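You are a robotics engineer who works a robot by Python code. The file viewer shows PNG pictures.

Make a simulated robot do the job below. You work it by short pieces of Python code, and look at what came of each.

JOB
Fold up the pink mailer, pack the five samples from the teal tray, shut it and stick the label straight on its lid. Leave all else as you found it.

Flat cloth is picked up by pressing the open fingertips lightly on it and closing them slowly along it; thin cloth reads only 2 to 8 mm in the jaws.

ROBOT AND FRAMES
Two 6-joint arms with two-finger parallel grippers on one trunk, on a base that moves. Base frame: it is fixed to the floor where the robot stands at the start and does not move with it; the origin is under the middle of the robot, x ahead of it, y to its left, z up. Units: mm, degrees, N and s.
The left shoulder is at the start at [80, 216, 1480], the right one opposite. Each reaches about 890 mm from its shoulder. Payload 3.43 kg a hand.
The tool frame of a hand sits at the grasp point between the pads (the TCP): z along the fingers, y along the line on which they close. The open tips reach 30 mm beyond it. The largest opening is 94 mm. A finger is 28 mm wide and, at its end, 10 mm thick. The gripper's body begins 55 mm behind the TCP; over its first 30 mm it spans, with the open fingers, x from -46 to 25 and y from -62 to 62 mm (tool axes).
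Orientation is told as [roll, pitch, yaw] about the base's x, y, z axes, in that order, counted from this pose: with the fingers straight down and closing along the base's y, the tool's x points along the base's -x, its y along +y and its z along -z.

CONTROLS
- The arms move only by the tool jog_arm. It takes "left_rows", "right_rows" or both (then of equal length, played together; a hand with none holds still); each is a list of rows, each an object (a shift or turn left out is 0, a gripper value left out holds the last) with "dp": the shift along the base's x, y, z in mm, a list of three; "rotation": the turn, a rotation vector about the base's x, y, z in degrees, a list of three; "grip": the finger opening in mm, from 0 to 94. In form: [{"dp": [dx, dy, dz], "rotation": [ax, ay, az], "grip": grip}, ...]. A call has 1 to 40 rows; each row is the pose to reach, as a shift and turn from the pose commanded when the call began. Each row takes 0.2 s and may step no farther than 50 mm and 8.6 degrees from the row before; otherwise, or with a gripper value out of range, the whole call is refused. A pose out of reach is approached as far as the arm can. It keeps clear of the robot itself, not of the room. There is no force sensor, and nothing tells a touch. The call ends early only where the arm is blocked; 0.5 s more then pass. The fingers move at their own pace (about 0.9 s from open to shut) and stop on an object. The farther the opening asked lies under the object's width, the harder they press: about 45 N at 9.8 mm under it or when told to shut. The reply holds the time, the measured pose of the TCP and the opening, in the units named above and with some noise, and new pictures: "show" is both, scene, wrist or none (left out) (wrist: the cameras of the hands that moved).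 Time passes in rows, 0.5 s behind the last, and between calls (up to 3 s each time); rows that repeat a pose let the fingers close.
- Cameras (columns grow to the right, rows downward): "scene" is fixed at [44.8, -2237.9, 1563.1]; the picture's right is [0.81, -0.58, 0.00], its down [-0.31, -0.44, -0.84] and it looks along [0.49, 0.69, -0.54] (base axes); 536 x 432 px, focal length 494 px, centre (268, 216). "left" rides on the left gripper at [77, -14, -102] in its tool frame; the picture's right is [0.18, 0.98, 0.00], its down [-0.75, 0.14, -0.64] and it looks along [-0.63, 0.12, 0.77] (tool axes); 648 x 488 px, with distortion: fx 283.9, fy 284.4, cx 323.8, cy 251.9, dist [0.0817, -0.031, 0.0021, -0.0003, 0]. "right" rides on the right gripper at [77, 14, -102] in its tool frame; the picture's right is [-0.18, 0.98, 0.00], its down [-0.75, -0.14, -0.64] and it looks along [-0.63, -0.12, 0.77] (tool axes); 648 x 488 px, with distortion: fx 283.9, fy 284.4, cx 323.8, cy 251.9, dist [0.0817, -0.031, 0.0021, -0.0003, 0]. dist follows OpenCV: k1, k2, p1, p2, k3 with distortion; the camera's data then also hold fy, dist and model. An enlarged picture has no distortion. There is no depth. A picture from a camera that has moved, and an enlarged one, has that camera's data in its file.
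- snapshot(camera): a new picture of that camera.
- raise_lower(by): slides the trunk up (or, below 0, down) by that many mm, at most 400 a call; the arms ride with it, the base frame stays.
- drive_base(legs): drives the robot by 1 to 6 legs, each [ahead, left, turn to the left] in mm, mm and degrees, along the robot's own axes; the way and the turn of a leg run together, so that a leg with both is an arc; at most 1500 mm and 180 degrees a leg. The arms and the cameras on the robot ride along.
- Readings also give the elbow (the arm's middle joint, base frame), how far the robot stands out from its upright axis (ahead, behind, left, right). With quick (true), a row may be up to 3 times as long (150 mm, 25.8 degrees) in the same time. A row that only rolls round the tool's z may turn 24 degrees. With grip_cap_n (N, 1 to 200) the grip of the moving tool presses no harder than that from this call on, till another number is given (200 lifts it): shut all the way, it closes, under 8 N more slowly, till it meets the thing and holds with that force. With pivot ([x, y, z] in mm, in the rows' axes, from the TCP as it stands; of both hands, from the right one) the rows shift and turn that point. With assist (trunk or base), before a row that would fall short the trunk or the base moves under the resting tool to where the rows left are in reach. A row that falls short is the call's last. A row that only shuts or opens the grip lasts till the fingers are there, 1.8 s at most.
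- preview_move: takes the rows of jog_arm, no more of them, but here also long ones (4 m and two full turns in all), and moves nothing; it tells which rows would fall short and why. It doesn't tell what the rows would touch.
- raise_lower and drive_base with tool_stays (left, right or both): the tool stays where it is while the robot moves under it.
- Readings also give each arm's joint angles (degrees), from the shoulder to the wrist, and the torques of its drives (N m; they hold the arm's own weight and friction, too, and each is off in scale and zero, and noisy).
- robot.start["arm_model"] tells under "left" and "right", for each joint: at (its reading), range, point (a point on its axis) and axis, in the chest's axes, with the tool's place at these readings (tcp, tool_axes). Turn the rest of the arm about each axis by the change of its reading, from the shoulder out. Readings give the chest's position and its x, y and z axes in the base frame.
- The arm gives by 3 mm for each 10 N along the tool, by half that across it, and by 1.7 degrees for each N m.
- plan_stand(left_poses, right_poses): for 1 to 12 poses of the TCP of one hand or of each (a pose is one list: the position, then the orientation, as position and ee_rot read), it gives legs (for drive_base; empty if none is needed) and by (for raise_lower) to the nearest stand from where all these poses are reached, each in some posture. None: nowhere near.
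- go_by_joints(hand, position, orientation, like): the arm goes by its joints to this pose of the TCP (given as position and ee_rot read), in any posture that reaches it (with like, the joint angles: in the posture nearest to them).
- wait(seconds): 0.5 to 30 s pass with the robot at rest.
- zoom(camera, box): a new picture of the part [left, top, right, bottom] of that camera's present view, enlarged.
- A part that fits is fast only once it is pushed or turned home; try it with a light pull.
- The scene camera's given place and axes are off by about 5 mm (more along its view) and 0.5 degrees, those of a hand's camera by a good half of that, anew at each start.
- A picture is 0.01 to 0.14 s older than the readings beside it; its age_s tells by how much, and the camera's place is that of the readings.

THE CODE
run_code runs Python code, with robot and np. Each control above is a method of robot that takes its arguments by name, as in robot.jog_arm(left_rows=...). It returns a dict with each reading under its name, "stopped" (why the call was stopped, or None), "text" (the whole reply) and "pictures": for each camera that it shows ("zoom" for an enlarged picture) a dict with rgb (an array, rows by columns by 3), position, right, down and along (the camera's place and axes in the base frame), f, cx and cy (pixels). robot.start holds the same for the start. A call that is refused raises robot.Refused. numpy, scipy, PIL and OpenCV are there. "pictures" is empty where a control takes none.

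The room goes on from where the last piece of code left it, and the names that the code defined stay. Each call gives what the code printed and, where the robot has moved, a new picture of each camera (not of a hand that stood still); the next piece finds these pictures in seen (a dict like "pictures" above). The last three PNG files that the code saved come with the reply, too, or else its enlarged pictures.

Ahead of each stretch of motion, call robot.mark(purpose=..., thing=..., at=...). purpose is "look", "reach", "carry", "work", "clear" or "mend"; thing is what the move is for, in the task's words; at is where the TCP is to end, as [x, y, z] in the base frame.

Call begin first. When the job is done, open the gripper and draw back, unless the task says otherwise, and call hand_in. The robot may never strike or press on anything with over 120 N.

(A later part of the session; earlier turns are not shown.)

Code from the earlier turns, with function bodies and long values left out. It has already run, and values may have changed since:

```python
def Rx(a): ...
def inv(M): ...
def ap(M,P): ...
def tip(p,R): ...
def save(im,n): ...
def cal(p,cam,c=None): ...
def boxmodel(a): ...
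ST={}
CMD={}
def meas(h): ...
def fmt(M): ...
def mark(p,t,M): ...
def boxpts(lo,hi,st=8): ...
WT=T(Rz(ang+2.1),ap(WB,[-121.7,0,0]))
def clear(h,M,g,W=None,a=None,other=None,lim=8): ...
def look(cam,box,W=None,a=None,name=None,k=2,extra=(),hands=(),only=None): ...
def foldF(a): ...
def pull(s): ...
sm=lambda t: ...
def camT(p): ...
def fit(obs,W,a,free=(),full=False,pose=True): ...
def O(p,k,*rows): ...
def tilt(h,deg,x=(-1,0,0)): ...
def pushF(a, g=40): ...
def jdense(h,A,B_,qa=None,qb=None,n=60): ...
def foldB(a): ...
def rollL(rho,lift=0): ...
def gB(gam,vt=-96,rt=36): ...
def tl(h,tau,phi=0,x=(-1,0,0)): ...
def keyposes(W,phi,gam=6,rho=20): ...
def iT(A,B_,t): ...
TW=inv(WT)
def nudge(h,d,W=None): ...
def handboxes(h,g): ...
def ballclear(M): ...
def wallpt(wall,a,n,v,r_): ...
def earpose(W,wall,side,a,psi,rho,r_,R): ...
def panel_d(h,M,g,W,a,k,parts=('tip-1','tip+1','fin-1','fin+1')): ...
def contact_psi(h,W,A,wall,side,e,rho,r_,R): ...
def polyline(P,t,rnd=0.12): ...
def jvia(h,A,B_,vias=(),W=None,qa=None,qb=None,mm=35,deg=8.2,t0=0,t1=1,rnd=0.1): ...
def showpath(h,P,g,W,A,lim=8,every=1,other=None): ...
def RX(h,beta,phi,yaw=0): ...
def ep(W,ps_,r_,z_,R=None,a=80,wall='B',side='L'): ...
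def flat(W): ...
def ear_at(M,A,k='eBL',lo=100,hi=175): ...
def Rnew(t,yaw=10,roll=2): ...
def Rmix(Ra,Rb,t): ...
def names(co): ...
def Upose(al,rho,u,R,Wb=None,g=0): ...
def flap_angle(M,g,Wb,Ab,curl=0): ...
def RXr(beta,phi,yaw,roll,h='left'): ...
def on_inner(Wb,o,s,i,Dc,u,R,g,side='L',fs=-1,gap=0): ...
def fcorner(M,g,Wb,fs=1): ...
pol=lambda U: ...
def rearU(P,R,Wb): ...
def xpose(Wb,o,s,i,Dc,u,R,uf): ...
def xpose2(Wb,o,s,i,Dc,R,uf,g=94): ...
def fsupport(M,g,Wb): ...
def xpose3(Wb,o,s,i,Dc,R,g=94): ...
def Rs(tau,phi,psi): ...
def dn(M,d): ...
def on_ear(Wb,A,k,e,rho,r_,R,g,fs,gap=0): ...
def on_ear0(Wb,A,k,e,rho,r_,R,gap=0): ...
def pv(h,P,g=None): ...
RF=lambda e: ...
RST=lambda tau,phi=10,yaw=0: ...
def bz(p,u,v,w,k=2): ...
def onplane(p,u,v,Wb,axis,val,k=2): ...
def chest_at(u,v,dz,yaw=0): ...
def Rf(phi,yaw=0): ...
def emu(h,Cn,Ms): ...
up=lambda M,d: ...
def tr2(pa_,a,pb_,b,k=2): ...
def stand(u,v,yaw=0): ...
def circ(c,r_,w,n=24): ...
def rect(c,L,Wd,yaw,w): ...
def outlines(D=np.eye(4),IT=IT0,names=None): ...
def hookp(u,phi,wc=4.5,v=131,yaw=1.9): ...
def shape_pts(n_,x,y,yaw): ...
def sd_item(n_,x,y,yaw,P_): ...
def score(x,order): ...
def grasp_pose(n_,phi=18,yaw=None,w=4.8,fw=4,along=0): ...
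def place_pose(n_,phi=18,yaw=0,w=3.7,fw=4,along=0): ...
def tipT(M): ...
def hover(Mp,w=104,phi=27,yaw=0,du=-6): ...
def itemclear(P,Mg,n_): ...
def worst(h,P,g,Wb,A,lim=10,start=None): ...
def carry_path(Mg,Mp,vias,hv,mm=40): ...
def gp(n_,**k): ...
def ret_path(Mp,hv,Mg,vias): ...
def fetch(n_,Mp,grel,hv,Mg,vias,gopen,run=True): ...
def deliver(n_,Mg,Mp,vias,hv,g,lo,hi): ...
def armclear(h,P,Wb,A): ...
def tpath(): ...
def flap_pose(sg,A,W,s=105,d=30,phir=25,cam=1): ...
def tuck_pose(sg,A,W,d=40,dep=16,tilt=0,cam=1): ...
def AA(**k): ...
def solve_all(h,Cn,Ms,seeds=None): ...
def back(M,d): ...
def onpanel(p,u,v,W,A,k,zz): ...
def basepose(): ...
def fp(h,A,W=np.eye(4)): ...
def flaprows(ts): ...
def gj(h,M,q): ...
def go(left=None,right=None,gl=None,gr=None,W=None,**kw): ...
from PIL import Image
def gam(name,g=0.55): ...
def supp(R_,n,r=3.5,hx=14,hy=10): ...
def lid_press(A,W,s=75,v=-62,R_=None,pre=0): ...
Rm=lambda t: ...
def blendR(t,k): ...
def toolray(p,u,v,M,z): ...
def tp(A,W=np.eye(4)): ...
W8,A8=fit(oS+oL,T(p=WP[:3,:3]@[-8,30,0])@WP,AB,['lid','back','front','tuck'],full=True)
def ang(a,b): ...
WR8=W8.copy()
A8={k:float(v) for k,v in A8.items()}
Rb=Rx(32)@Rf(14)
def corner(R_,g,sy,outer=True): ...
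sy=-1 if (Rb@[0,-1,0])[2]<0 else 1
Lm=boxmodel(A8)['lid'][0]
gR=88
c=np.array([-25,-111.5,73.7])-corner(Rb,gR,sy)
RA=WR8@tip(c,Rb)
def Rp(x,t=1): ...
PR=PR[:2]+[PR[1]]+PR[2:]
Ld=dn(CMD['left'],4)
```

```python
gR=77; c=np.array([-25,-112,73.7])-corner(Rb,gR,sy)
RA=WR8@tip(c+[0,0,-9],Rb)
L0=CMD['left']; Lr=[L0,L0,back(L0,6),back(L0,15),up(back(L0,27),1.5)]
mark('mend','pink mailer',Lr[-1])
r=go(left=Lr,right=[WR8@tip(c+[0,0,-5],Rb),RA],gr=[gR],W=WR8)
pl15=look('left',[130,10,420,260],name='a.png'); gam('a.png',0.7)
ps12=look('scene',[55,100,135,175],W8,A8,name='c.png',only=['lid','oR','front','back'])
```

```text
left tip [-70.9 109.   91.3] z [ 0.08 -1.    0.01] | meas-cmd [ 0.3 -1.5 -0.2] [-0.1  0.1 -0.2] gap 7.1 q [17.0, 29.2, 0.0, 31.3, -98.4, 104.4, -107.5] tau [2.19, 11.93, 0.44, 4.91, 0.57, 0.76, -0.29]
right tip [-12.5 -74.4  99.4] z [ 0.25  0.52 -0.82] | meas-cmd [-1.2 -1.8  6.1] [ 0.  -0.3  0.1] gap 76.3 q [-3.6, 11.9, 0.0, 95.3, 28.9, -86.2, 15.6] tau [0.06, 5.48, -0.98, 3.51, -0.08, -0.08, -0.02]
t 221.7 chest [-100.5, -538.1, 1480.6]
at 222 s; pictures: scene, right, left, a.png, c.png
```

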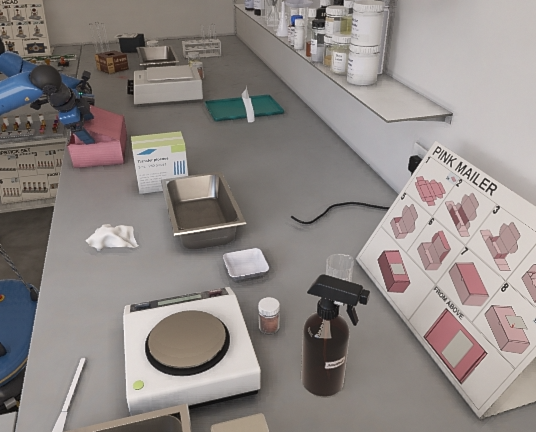

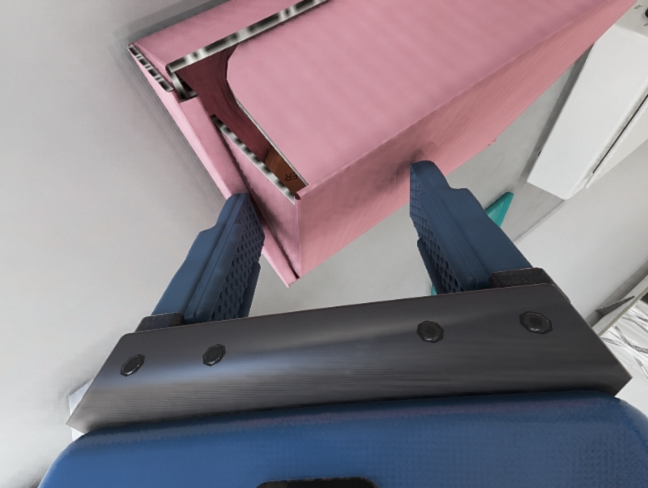

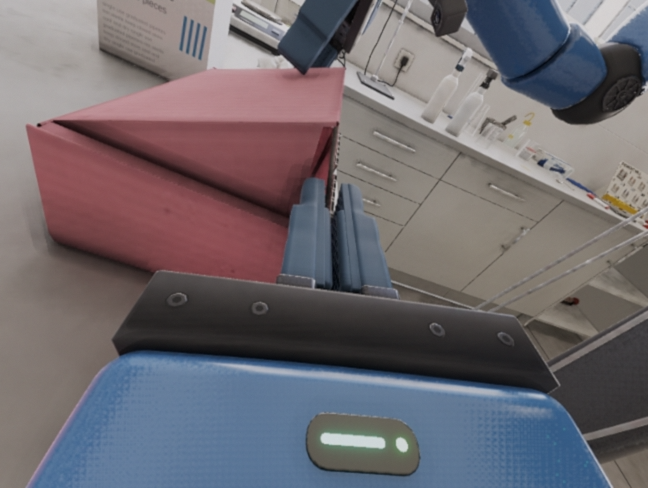

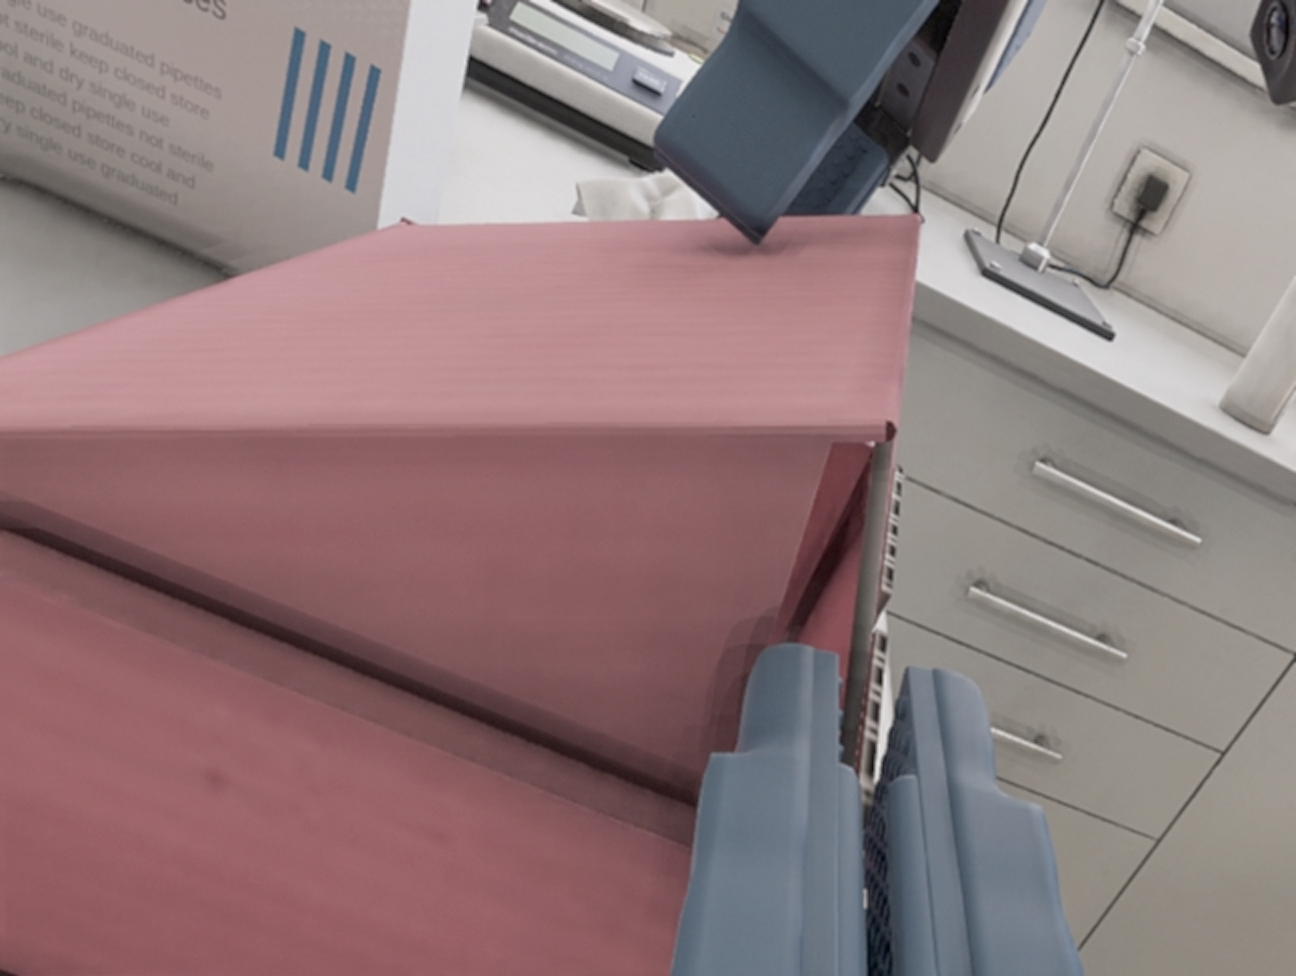

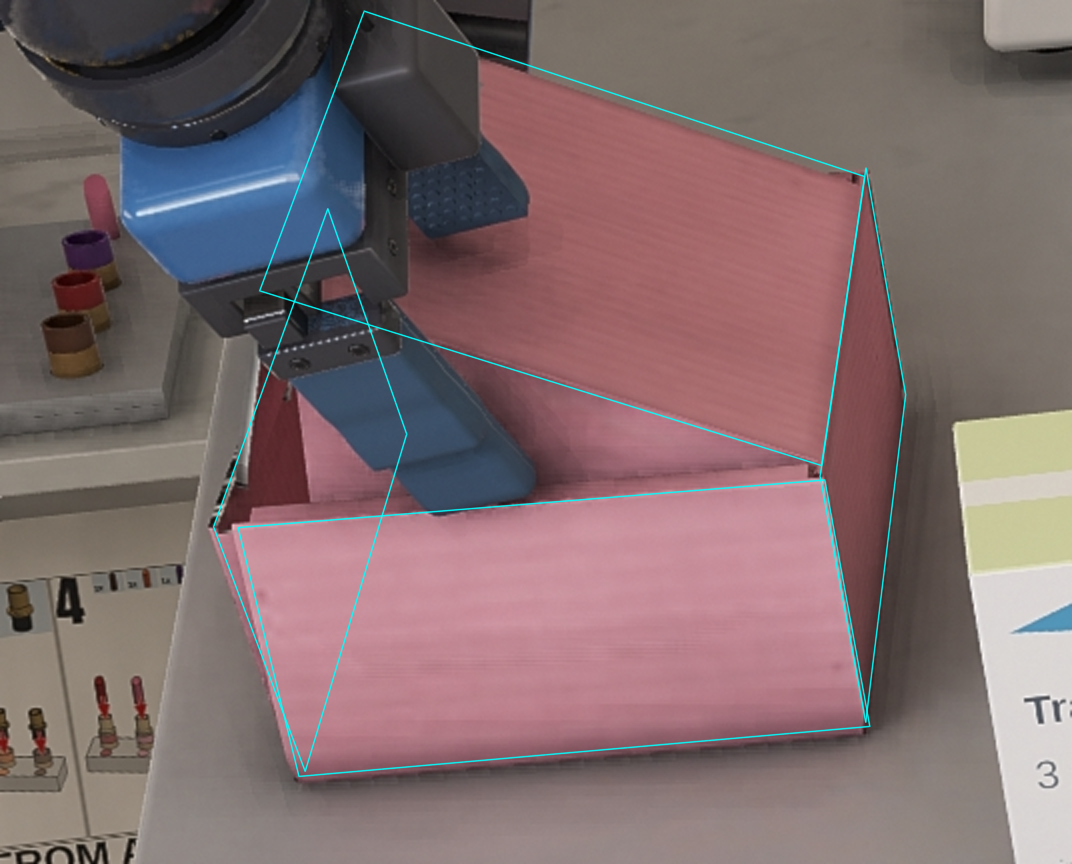

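```python
ci=corner(Rb,gR,-sy,False)
def pressR(th,v=-51,pre=0,s=104):
    X=ap(boxmodel({**A8,'lid':th-A8['back']+90})['lid'][0],[142.5+s,v,pre]); return WR8@tip(X-ci,Rb)
print('now',ap(inv(WR8)@CMD['right'],[0,0,30]),'start of arc',ap(inv(WR8)@pressR(65.2),[0,0,30]))
PR=[WR8@tip(c+[0,-1,-1],Rb),WR8@tip(c+[0,-13,-0.5],Rb)]+[pressR(t) for t in (69,75,81,86,90,93.3)]
for M,t in zip(PR,(65,65,69,75,81,86,90,91)): print(np.round(ap(inv(WR8)@M,[0,0,30]),1),{k:v for k,v in clear('right',M,gR,WR8,{**A8,'lid':t},lim=8).items() if 'eF' not in k and 'eB' not in k})
L0=CMD['left']; Lr=[up(back(L0,12),4),up(back(L0,22),14)]
print(pv('right',PR),pv('left',Lr))
```

```text
now [-11.42 -72.66  93.27] start of arc [ -8.9  -85.44  99.67]
[-11.4 -73.7 101.3] {'tip+1/lid': 1.2, 'tip-1/dR': 0.6, 'tip-1/oR': -0.8, 'tip-1/sR': -0.7, 'tip-1/iR': 2.2}
[-11.4 -85.7 101.8] {'tip+1/lid': 2.3, 'tip-1/oR': 5.8, 'tip-1/sR': 5.8}
[-11.7 -85.4  93.4] {'tip+1/lid': 1.4, 'tip-1/oR': 2.7, 'tip-1/sR': 2.7}
[-15.2 -85.4  83. ] {'tip+1/lid': 1.4, 'tip-1/oR': 2.8}
[-17.6 -85.4  72.4] {'tip+1/lid': 1.4, 'tip-1/oR': 2.7}
[-18.7 -85.4  63.4] {'tip+1/lid': 1.5, 'tip-1/oR': 2.6}
[-19.1 -85.4  56.2] {'tip+1/lid': 1.5, 'tip-1/oR': 2.0}
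[-19.  -85.4  50.2] {'tip+1/lid': -1.3, 'tip-1/oR': 2.0}
every row is in reach every row is in reach
at 222 s; pictures: scene
```

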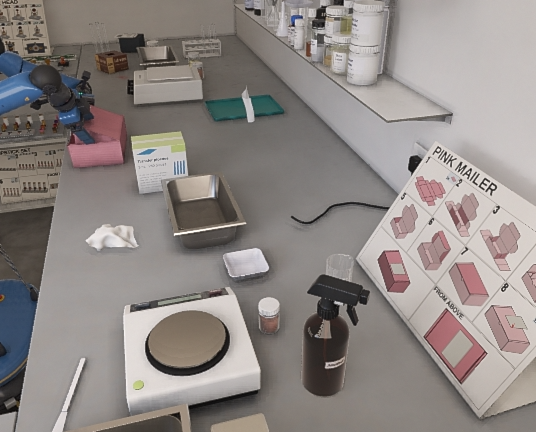

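```python
PR=[WR8@tip(c+[0,-1,-1],Rb),WR8@tip(c+[0,-17,-0.5],Rb)]+[pressR(t,v=-56) for t in (69,75,81,86,90,93.3)]
mark('work','lid of the pink mailer',PR[-1])
r=go(left=Lr,right=PR,W=WR8)
A9={**A8,'lid':91,'tuck':89}
pl16=look('left',[0,0,420,300],name='a.png'); gam('a.png',0.7)
ps13=look('scene',[55,100,135,175],W8,A9,name='c.png',only=['lid','oR','front','back'])
```

```text
left tip [-72.4 131.  104.9] z [ 0.08 -1.    0.01] | meas-cmd [ 0.6 -1.6 -0.3] [-0.   0.1 -0.2] gap 7.1 q [19.5, 27.8, 0.0, 37.1, -98.4, 107.3, -103.5] tau [1.91, 11.83, 0.04, 5.77, 0.72, 0.66, -0.29]
right tip [-19.2 -92.1  51.4] z [ 0.25  0.52 -0.82] | meas-cmd [-0.4 -1.9  1. ] [ 0.4 -0.3  0.1] gap 76.8 q [-1.3, 9.5, 0.0, 89.8, 30.5, -80.4, 9.6] tau [0.79, 9.28, -0.92, 6.41, 0.2, 0.47, 0.04]
t 224.4 chest [-99.9, -539.7, 1479.4]
at 224 s; pictures: scene, right, left, a.png, c.png
```

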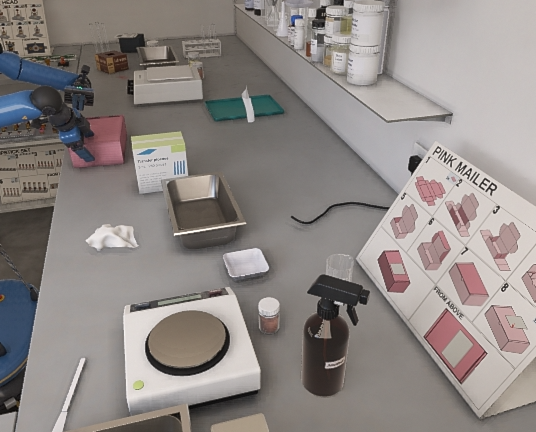

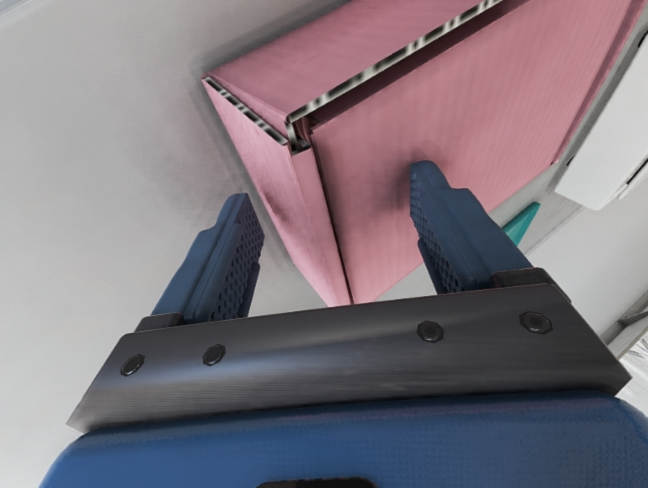

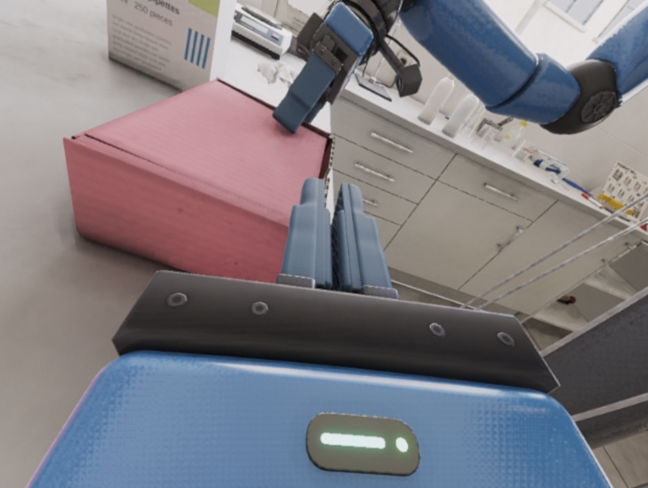

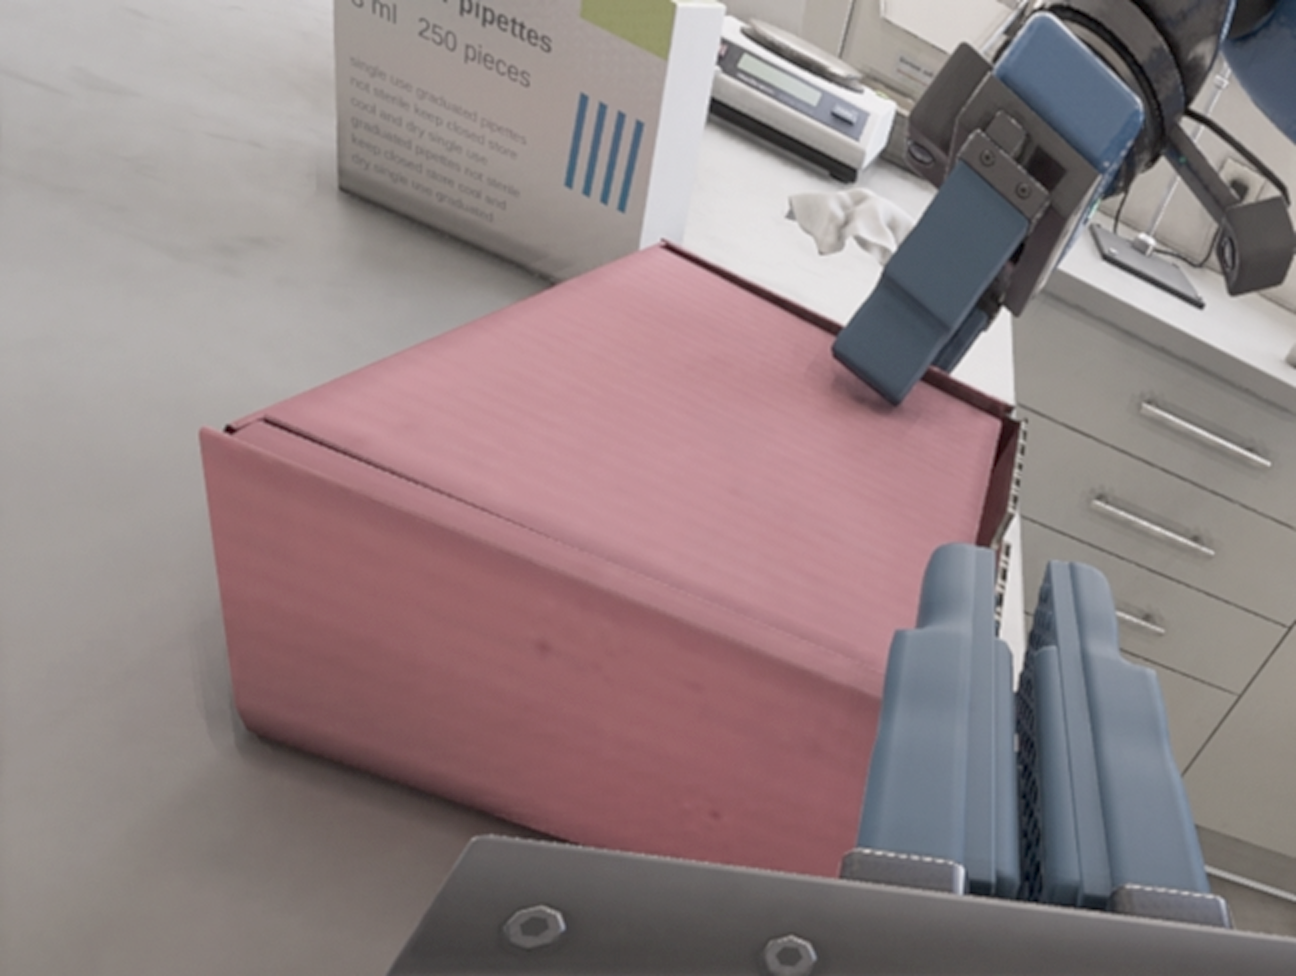

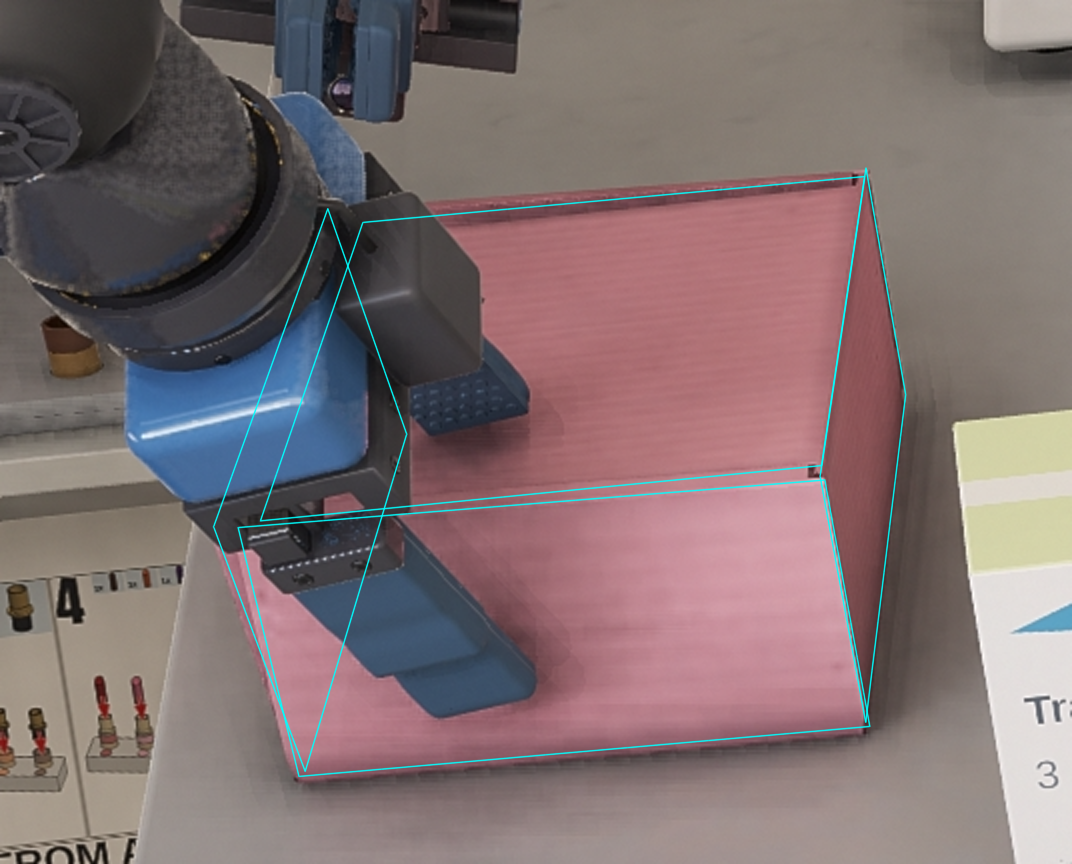

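```python
pd=look('scene',[105,20,165,65],name='a.png')
pc=look('scene',[355,135,536,420],name='b.png')
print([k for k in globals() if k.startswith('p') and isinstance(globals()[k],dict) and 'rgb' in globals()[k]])
print(robot.start['pictures'].keys())
```

```text
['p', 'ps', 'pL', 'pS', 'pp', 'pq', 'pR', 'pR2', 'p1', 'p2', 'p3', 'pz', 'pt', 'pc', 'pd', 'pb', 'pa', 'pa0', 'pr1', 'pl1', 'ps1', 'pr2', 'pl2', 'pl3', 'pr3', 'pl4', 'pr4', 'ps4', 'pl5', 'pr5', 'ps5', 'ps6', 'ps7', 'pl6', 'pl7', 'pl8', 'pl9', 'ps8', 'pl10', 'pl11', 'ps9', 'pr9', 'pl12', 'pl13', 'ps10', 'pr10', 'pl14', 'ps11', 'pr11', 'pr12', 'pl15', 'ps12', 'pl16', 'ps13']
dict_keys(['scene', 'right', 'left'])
at 224 s; pictures: a.png, b.png
```

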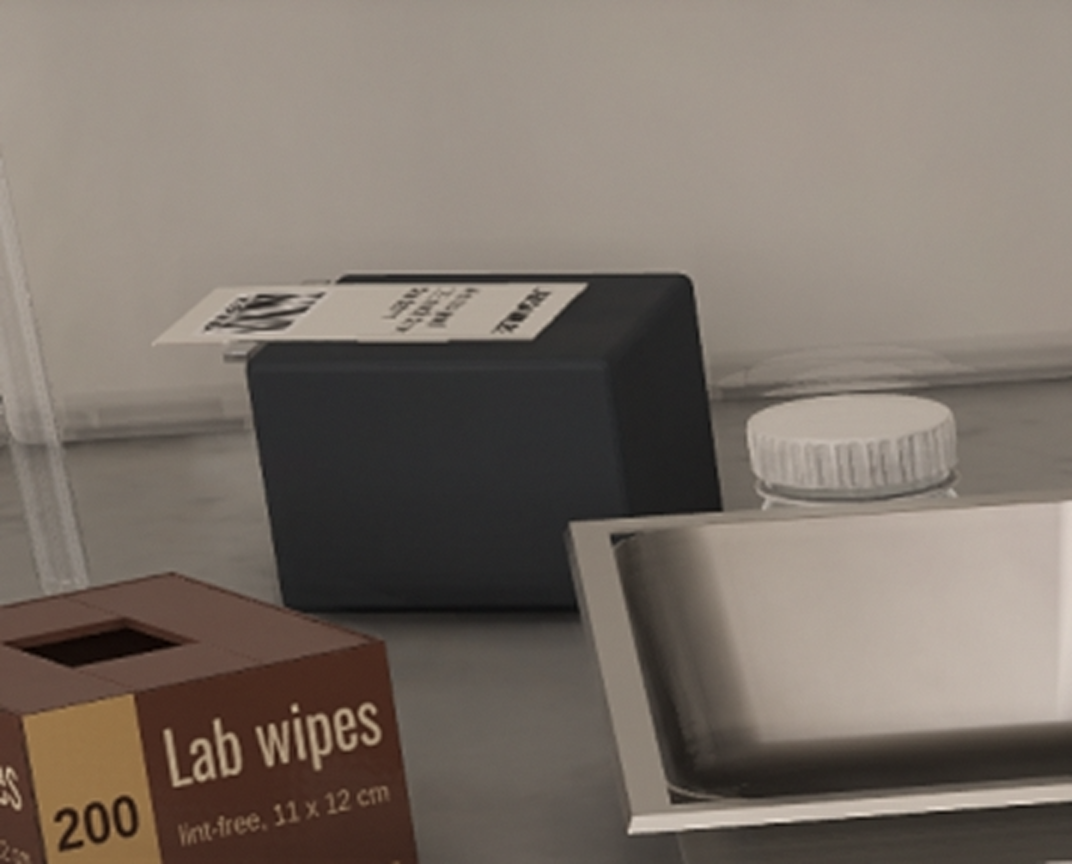

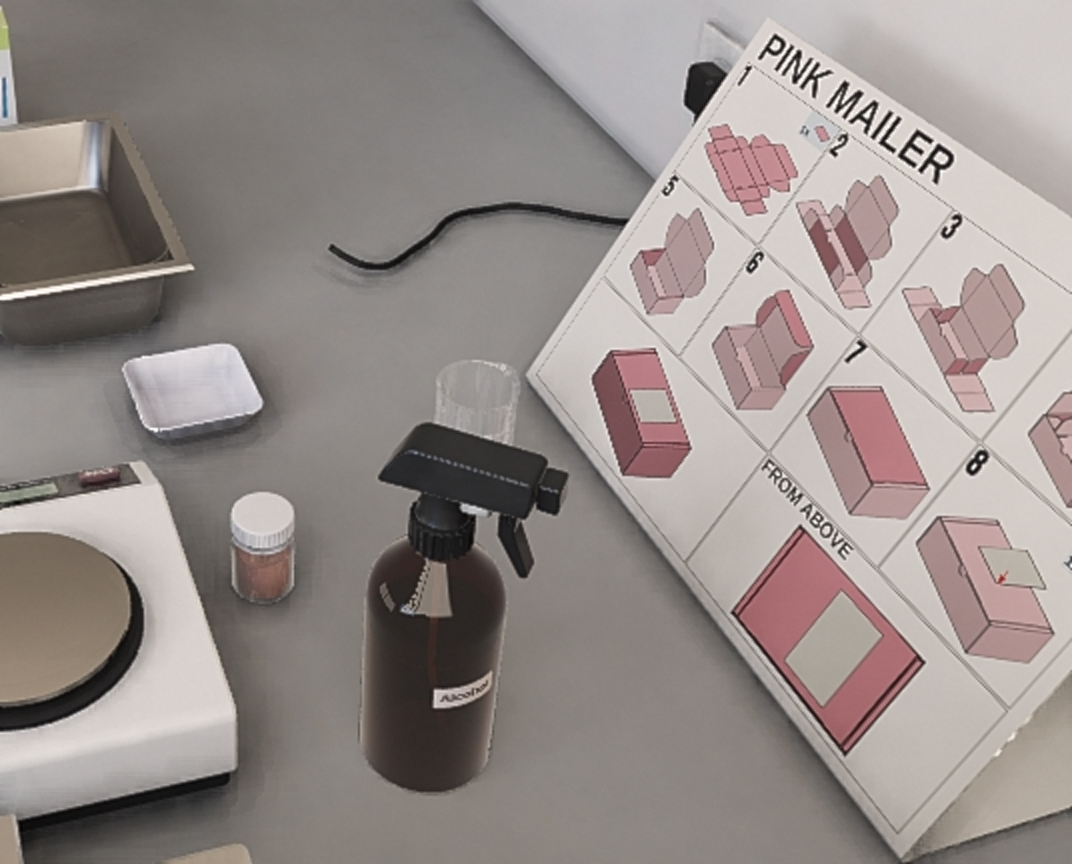

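```python
pc=look('scene',[438,300,512,390],name='b.png')
```

```text
at 224 s; pictures: b.png
```

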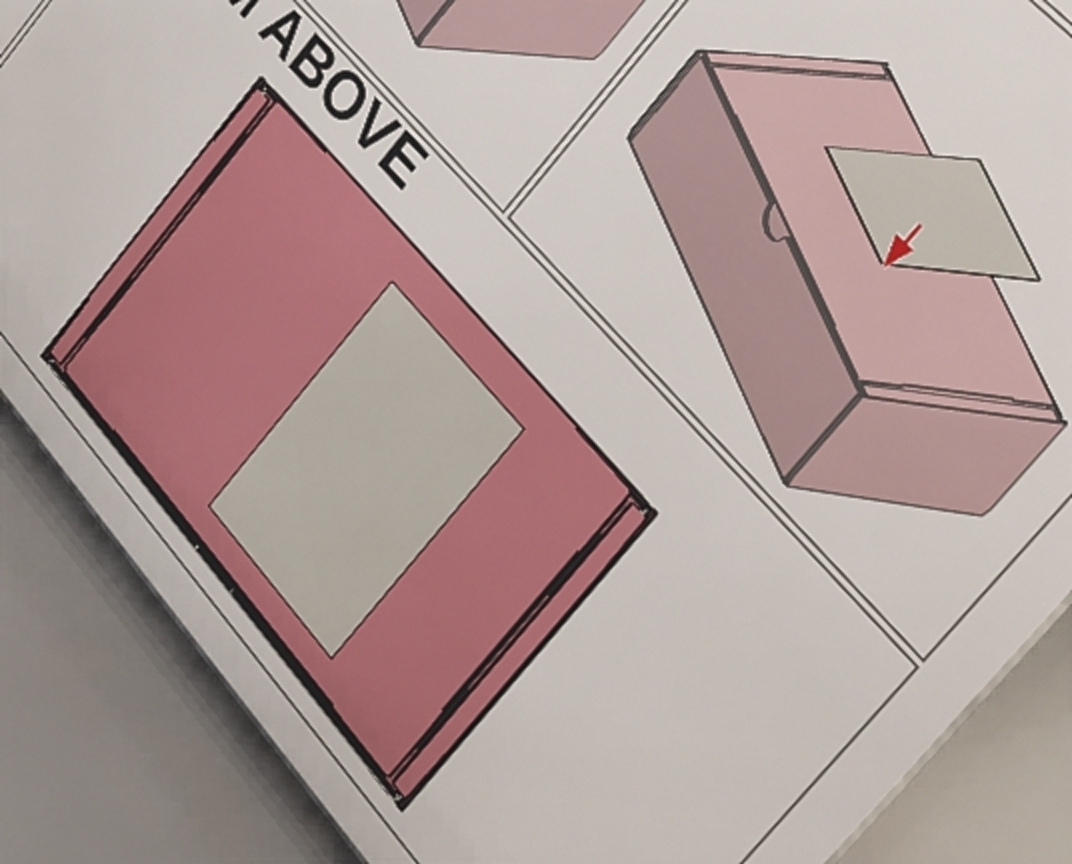

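```python
import cv2
H=cv2.getPerspectiveTransform(np.float32([(260,77),(658,514),(403,810),(41,357)]),np.float32([(73,114.4),(73,-114.4),(-73,-114.4),(-73,114.4)]))
print(cv2.perspectiveTransform(np.float32([[(392,282),(524,429),(332,659),(208,505)]]),H)[0])
print('dispenser base corners',bz(pd,285,610,0),bz(pd,578,612,0))
for w in (70,76,80,85):
    Q=[bz(pd,u,v,w) for u,v in ((152,344),(219,286),(588,283),(541,339))]
    print(w,np.round(Q,0).tolist(),[round(np.linalg.norm(Q[i]-Q[i-1]),1) for i in range(4)],'top front corner',bz(pd,247,362,w))
for h in ('left','right'): save(Image.fromarray(robot.start['pictures'][h]['rgb']).resize((1296,976)),h[0]+'.png')
```

```text
[[ 57.27  17.91]
 [ 57.28 -57.55]
 [-57.41 -57.87]
 [-57.17  18.79]]
dispenser base corners [ 203.74 1166.68    0.  ] [ 288.89 1140.17    0.  ]
70 [[177.0, 1209.0, 70.0], [197.0, 1285.0, 70.0], [307.0, 1258.0, 70.0], [290.0, 1184.0, 70.0]] [np.float64(115.9), np.float64(78.8), np.float64(113.1), np.float64(76.4)] top front corner [ 203.85 1176.64   70.  ]
76 [[177.0, 1180.0, 76.0], [198.0, 1255.0, 76.0], [307.0, 1229.0, 76.0], [289.0, 1155.0, 76.0]] [np.float64(114.7), np.float64(78.0), np.float64(112.0), np.float64(75.6)] top front corner [ 204.31 1148.21   76.  ]
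80 [[178.0, 1161.0, 80.0], [198.0, 1236.0, 80.0], [306.0, 1209.0, 80.0], [289.0, 1136.0, 80.0]] [np.float64(114.0), np.float64(77.5), np.float64(111.3), np.float64(75.1)] top front corner [ 204.61 1129.25   80.  ]
85 [[179.0, 1137.0, 85.0], [199.0, 1211.0, 85.0], [306.0, 1185.0, 85.0], [289.0, 1113.0, 85.0]] [np.float64(113.0), np.float64(76.8), np.float64(110.3), np.float64(74.5)] top front corner [ 205.   1105.56   85.  ]
Traceback (most recent call last):
  File "code216", line 8, in <module>
    for h in ('left','right'): save(Image.fromarray(robot.start['pictures'][h]['rgb']).resize((1296,976)),h[0]+'.png')
                               ~~~~^^^^^^^^^^^^^^^^^^^^^^^^^^^^^^^^^^^^^^^^^^^^^^^^^^^^^^^^^^^^^^^^^^^^^^^^^^^^^^^^^^^
  File "code15", line 14, in save
    def save(im,n): Image.fromarray(im).save(n)
                    ~~~~~~~~~~~~~~~^^^^
TypeError: a bytes-like object is required, not 'Image'
at 224 s; pictures: none, as the robot has not moved
```

```python
for h in ('left','right'): save(cv2.resize(robot.start['pictures'][h]['rgb'],(1296,976),interpolation=cv2.INTER_CUBIC),h[0]+'.png')
pd2=look('scene',[70,5,150,75],name='a.png')
```

```text
at 224 s; pictures: l.png, r.png, a.png
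```

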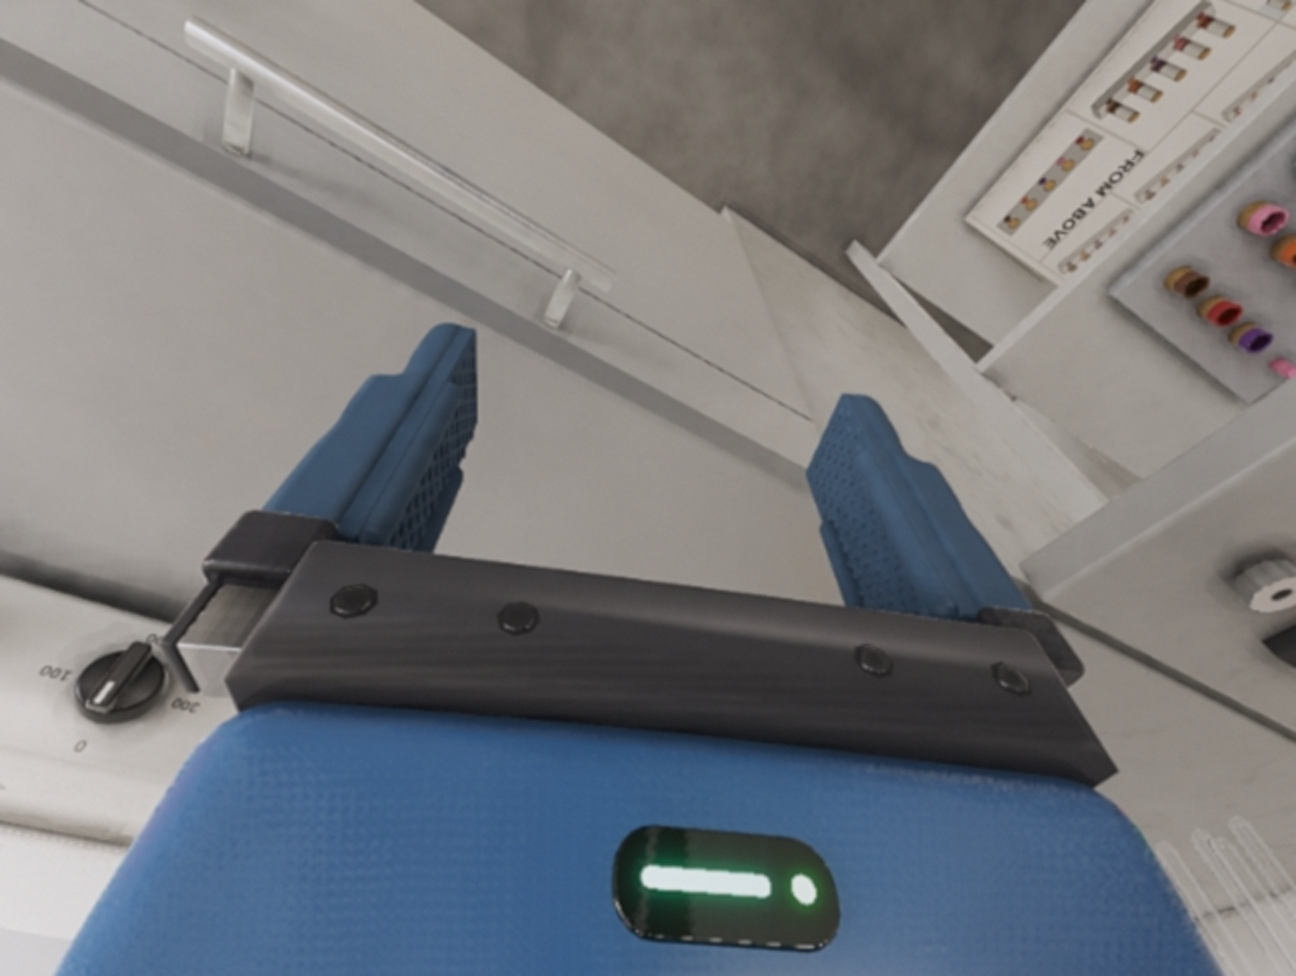

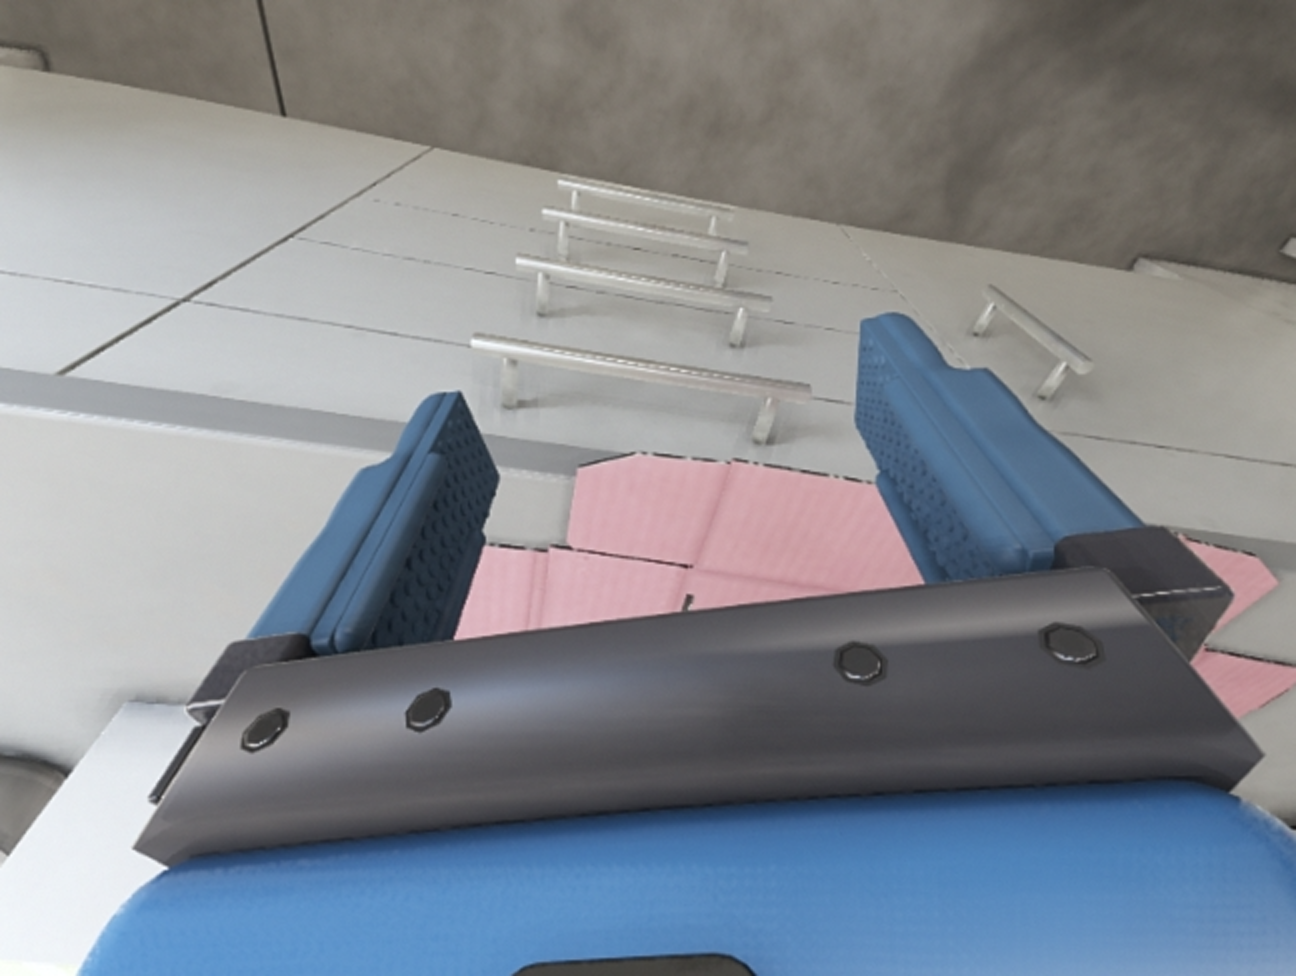

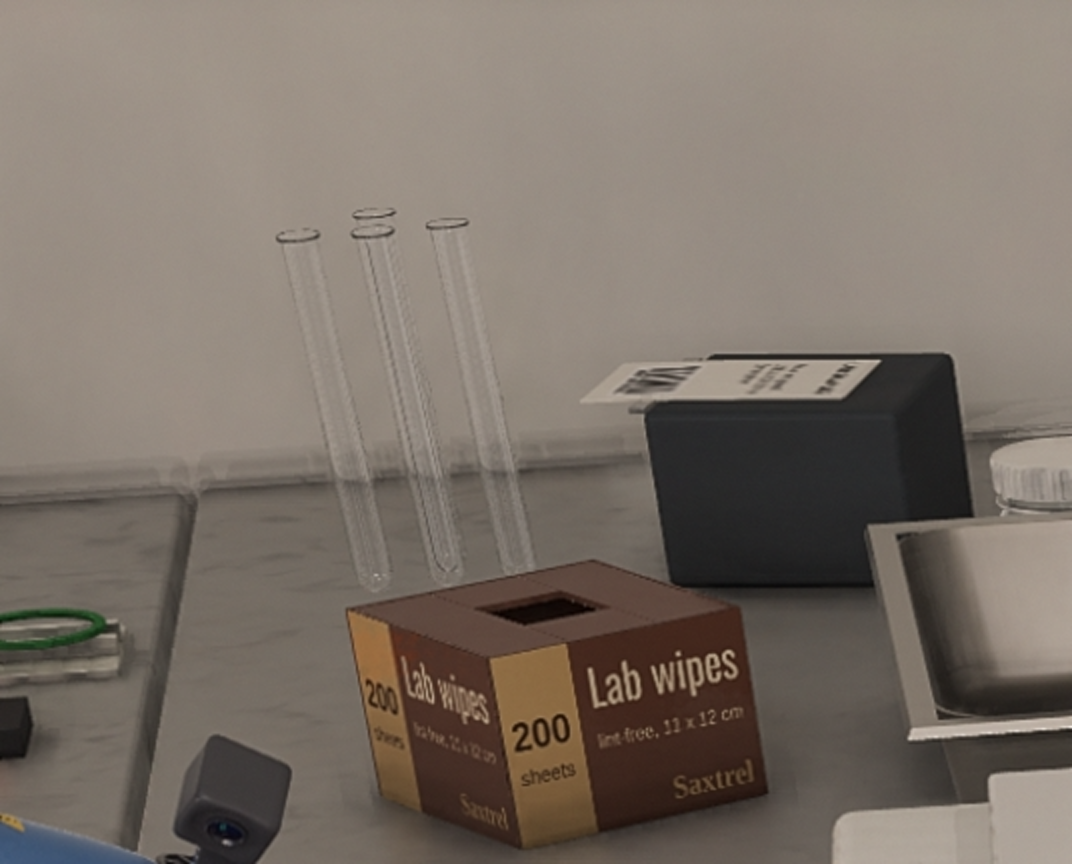

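```python
p0=cal(dict(robot.start['pictures']['left']),'left'); print(ap(TW,p0['position']))
save(cv2.resize(robot.start['pictures']['left']['rgb'][380:488,540:648],(1080,1080),interpolation=cv2.INTER_CUBIC),'l.png')
for uv in ((375,590),(446,585),(520,575)): print('tube foot if on bench',bz(pd2,*uv,0))
print('side bench: far corner',bz(pd2,195,495,0),'joint',bz(pd2,140,850,0))
print('from left start: side bench corner',bz(p0,1020,577,0),bz(p0,1296,735,0),'edge',bz(p0,1296,405,0))
pd3=look('scene',[0,20,110,230],name='a.png')
```

```text
[-113.23  515.65  215.55]
tube foot if on bench [  78.99 1194.65    0.  ]
tube foot if on bench [ 108.78 1195.22    0.  ]
tube foot if on bench [ 140.01 1204.5     0.  ]
side bench: far corner [  -4.12 1397.64    0.  ] joint [ -0.28 809.63   0.  ]
from left start: side bench corner [-17.31 803.56   0.  ] [ -10.46 1092.47    0.  ] edge [-141.3   808.69    0.  ]
at 224 s; pictures: l.png, a.png
```

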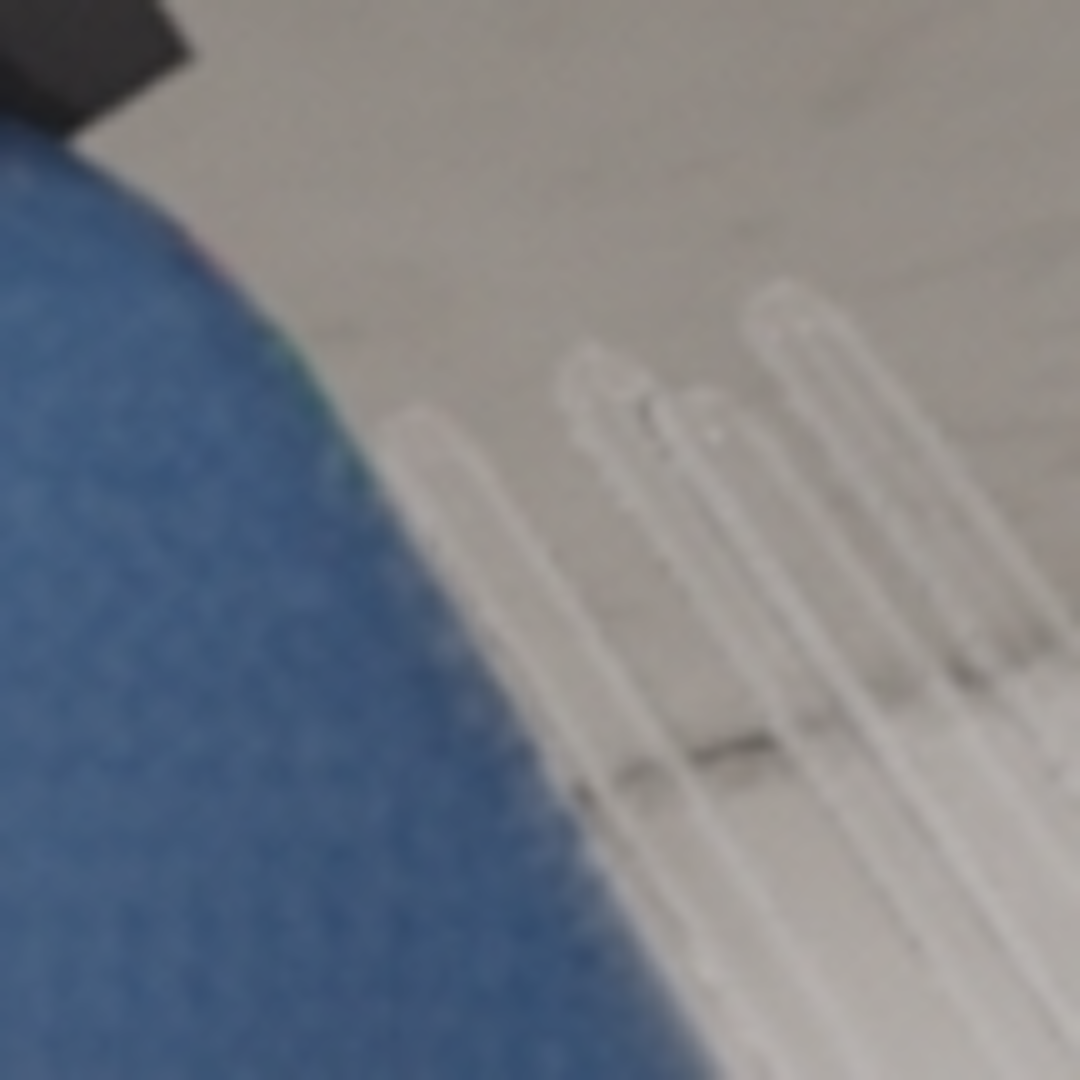

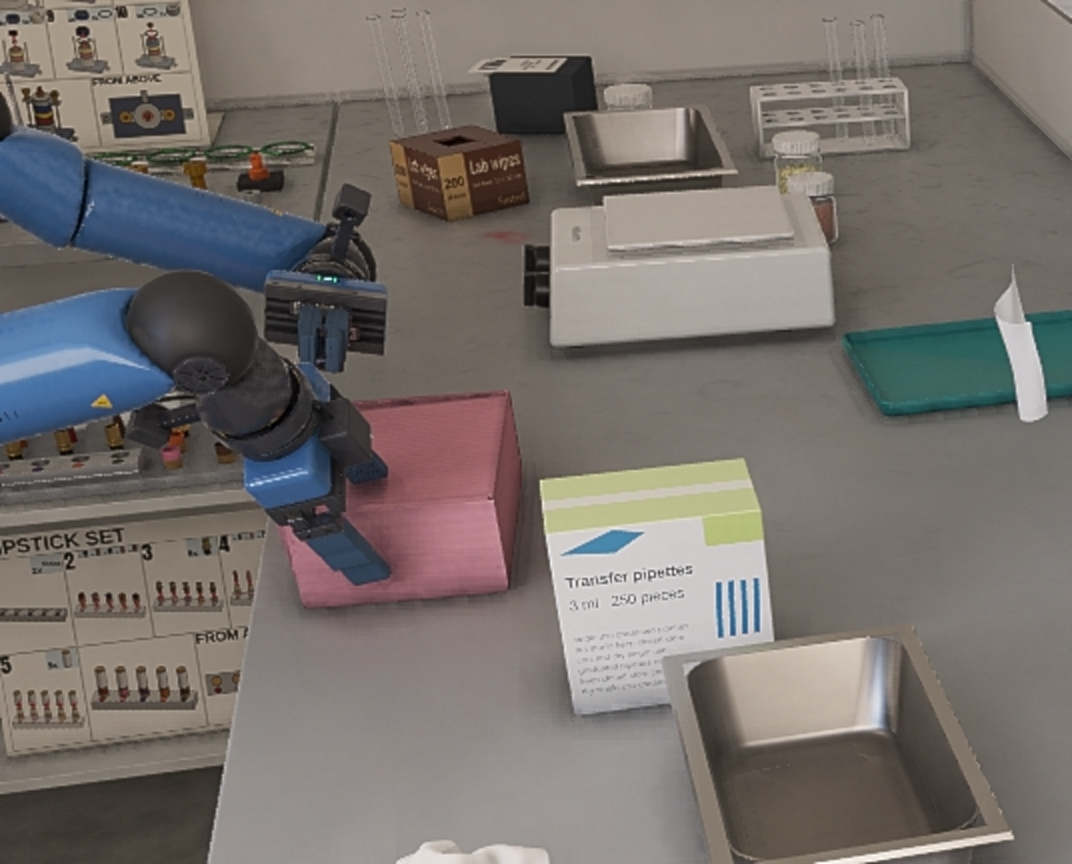

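```python
for a,b in (((375,590),(780,283)),((446,586),(585,345)),((446,572),(700,388)),((520,576),(405,405))):
    print(tr2(pd2,a,p0,((540+b[0]/10)*2,(380+b[1]/10)*2)))
for uv in ((298,236),(373,232),(374,213),(447,224)):
    print([np.round(onplane(pd2,*uv,WT,1,v_)).tolist() for v_ in (1050,1100,1200)])
for nm,uv in (('wipes',(525,848)),('',(768,793)),('',(383,795))): print(nm,bz(pd2,*uv,0))
for uv in ((347,608),(492,657),(737,606),(593,561)): print([np.round(bz(pd2,*uv,w)).tolist() for w in (65,70)])
for uv in ((577,183),(735,174),(700,105),(565,111)): print('pan',[np.round(bz(pd3,*uv,w)).tolist() for w in (55,65)])
```

```text
(array([  79.2, 1190. ,    0.7]), array([0.4, 0.4]))
(array([ 109. , 1187.4,    0.9]), array([0.5, 0.5]))
(array([ 108.5, 1221.8,   -0.3]), array([0.4, 0.4]))
(array([ 140.2, 1189.1,    1.4]), array([1.8, 1.8]))
[[83.0, 1050.0, 173.0], [80.0, 1100.0, 164.0], [74.0, 1200.0, 146.0]]
[[112.0, 1050.0, 173.0], [109.0, 1100.0, 164.0], [104.0, 1200.0, 146.0]]
[[113.0, 1050.0, 180.0], [111.0, 1100.0, 171.0], [106.0, 1200.0, 153.0]]
[[141.0, 1050.0, 175.0], [139.0, 1100.0, 166.0], [135.0, 1200.0, 147.0]]
wipes [141.43 772.55   0.  ]
 [233.46 824.22   0.  ]
 [ 87.88 862.28   0.  ]
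[[86.0, 891.0, 65.0], [87.0, 870.0, 70.0]]
[[140.0, 800.0, 65.0], [141.0, 780.0, 70.0]]
[[232.0, 853.0, 65.0], [232.0, 832.0, 70.0]]
[[179.0, 941.0, 65.0], [179.0, 920.0, 70.0]]
pan [[288.0, 685.0, 55.0], [287.0, 647.0, 65.0]]
pan [[462.0, 675.0, 55.0], [458.0, 637.0, 65.0]]
pan [[457.0, 1012.0, 55.0], [453.0, 968.0, 65.0]]
pan [[291.0, 1027.0, 55.0], [290.0, 983.0, 65.0]]
at 224 s; pictures: none, as the robot has not moved
```

```python
print(ST['stands out'],robot.start['stands out'],ST['robot x, y, heading'])
print(robot.start['text'][:1500])
for nm,uv in (('panel foot',(850,245)),('shelf bottom corner',(880,258)),('cabinet foot',(725,208))):
    print(nm,[np.round(bz(p0,*uv,w)).tolist() for w in (-898,-800,-700)])
```

```text
[582.0, 383.0, 418.0, 352.0] [582.0, 332.0, 311.0, 765.0] [-102.3, -537.3, -20.0]
time_s: 0.0
left_position: [530.0, -50.2, 1011.2]
left_ee_rot: [0.1, 0.0, -0.1]
left_finger_gap: 93.9
left_joint angles: [-30.5, 28.3, 0.0, 75.2, 0.0, -103.5, 30.5]
left_joint torques: [1.77, 13.85, 0.14, 7.36, -0.03, 0.19, -0.17]
left_elbow: [258.8, 112.4, 1180.3]
right_position: [241.8, -702.7, 1011.6]
right_ee_rot: [0.0, 0.0, 0.0]
right_finger_gap: 93.8
right_joint angles: [71.6, 26.9, 0.0, 77.4, 0.0, -104.4, -71.6]
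right_joint torques: [1.08, 15.49, -0.86, 7.62, 0.11, 0.23, 0.03]
right_elbow: [138.9, -404.1, 1173.7]
trunk travel left (down, up): [-811.0, 29.0]
robot x, y, heading: [-2.6, -2.7, 0.1]
stands out: [582.0, 332.0, 311.0, 765.0]
chest position: [1.4, -0.8, 1479.3]
chest axes: [[1.0, 0.0, -0.0002], [0.0, 1.0, 0.0002], [0.0002, -0.0002, 1.0]]
panel foot [[-32.0, 991.0, -898.0], [-39.0, 949.0, -800.0], [-46.0, 906.0, -700.0]]
shelf bottom corner [[-42.0, 1054.0, -898.0], [-48.0, 1007.0, -800.0], [-55.0, 959.0, -700.0]]
cabinet foot [[33.0, 759.0, -898.0], [20.0, 737.0, -800.0], [7.0, 716.0, -700.0]]
at 224 s; pictures: none, as the robot has not moved
```

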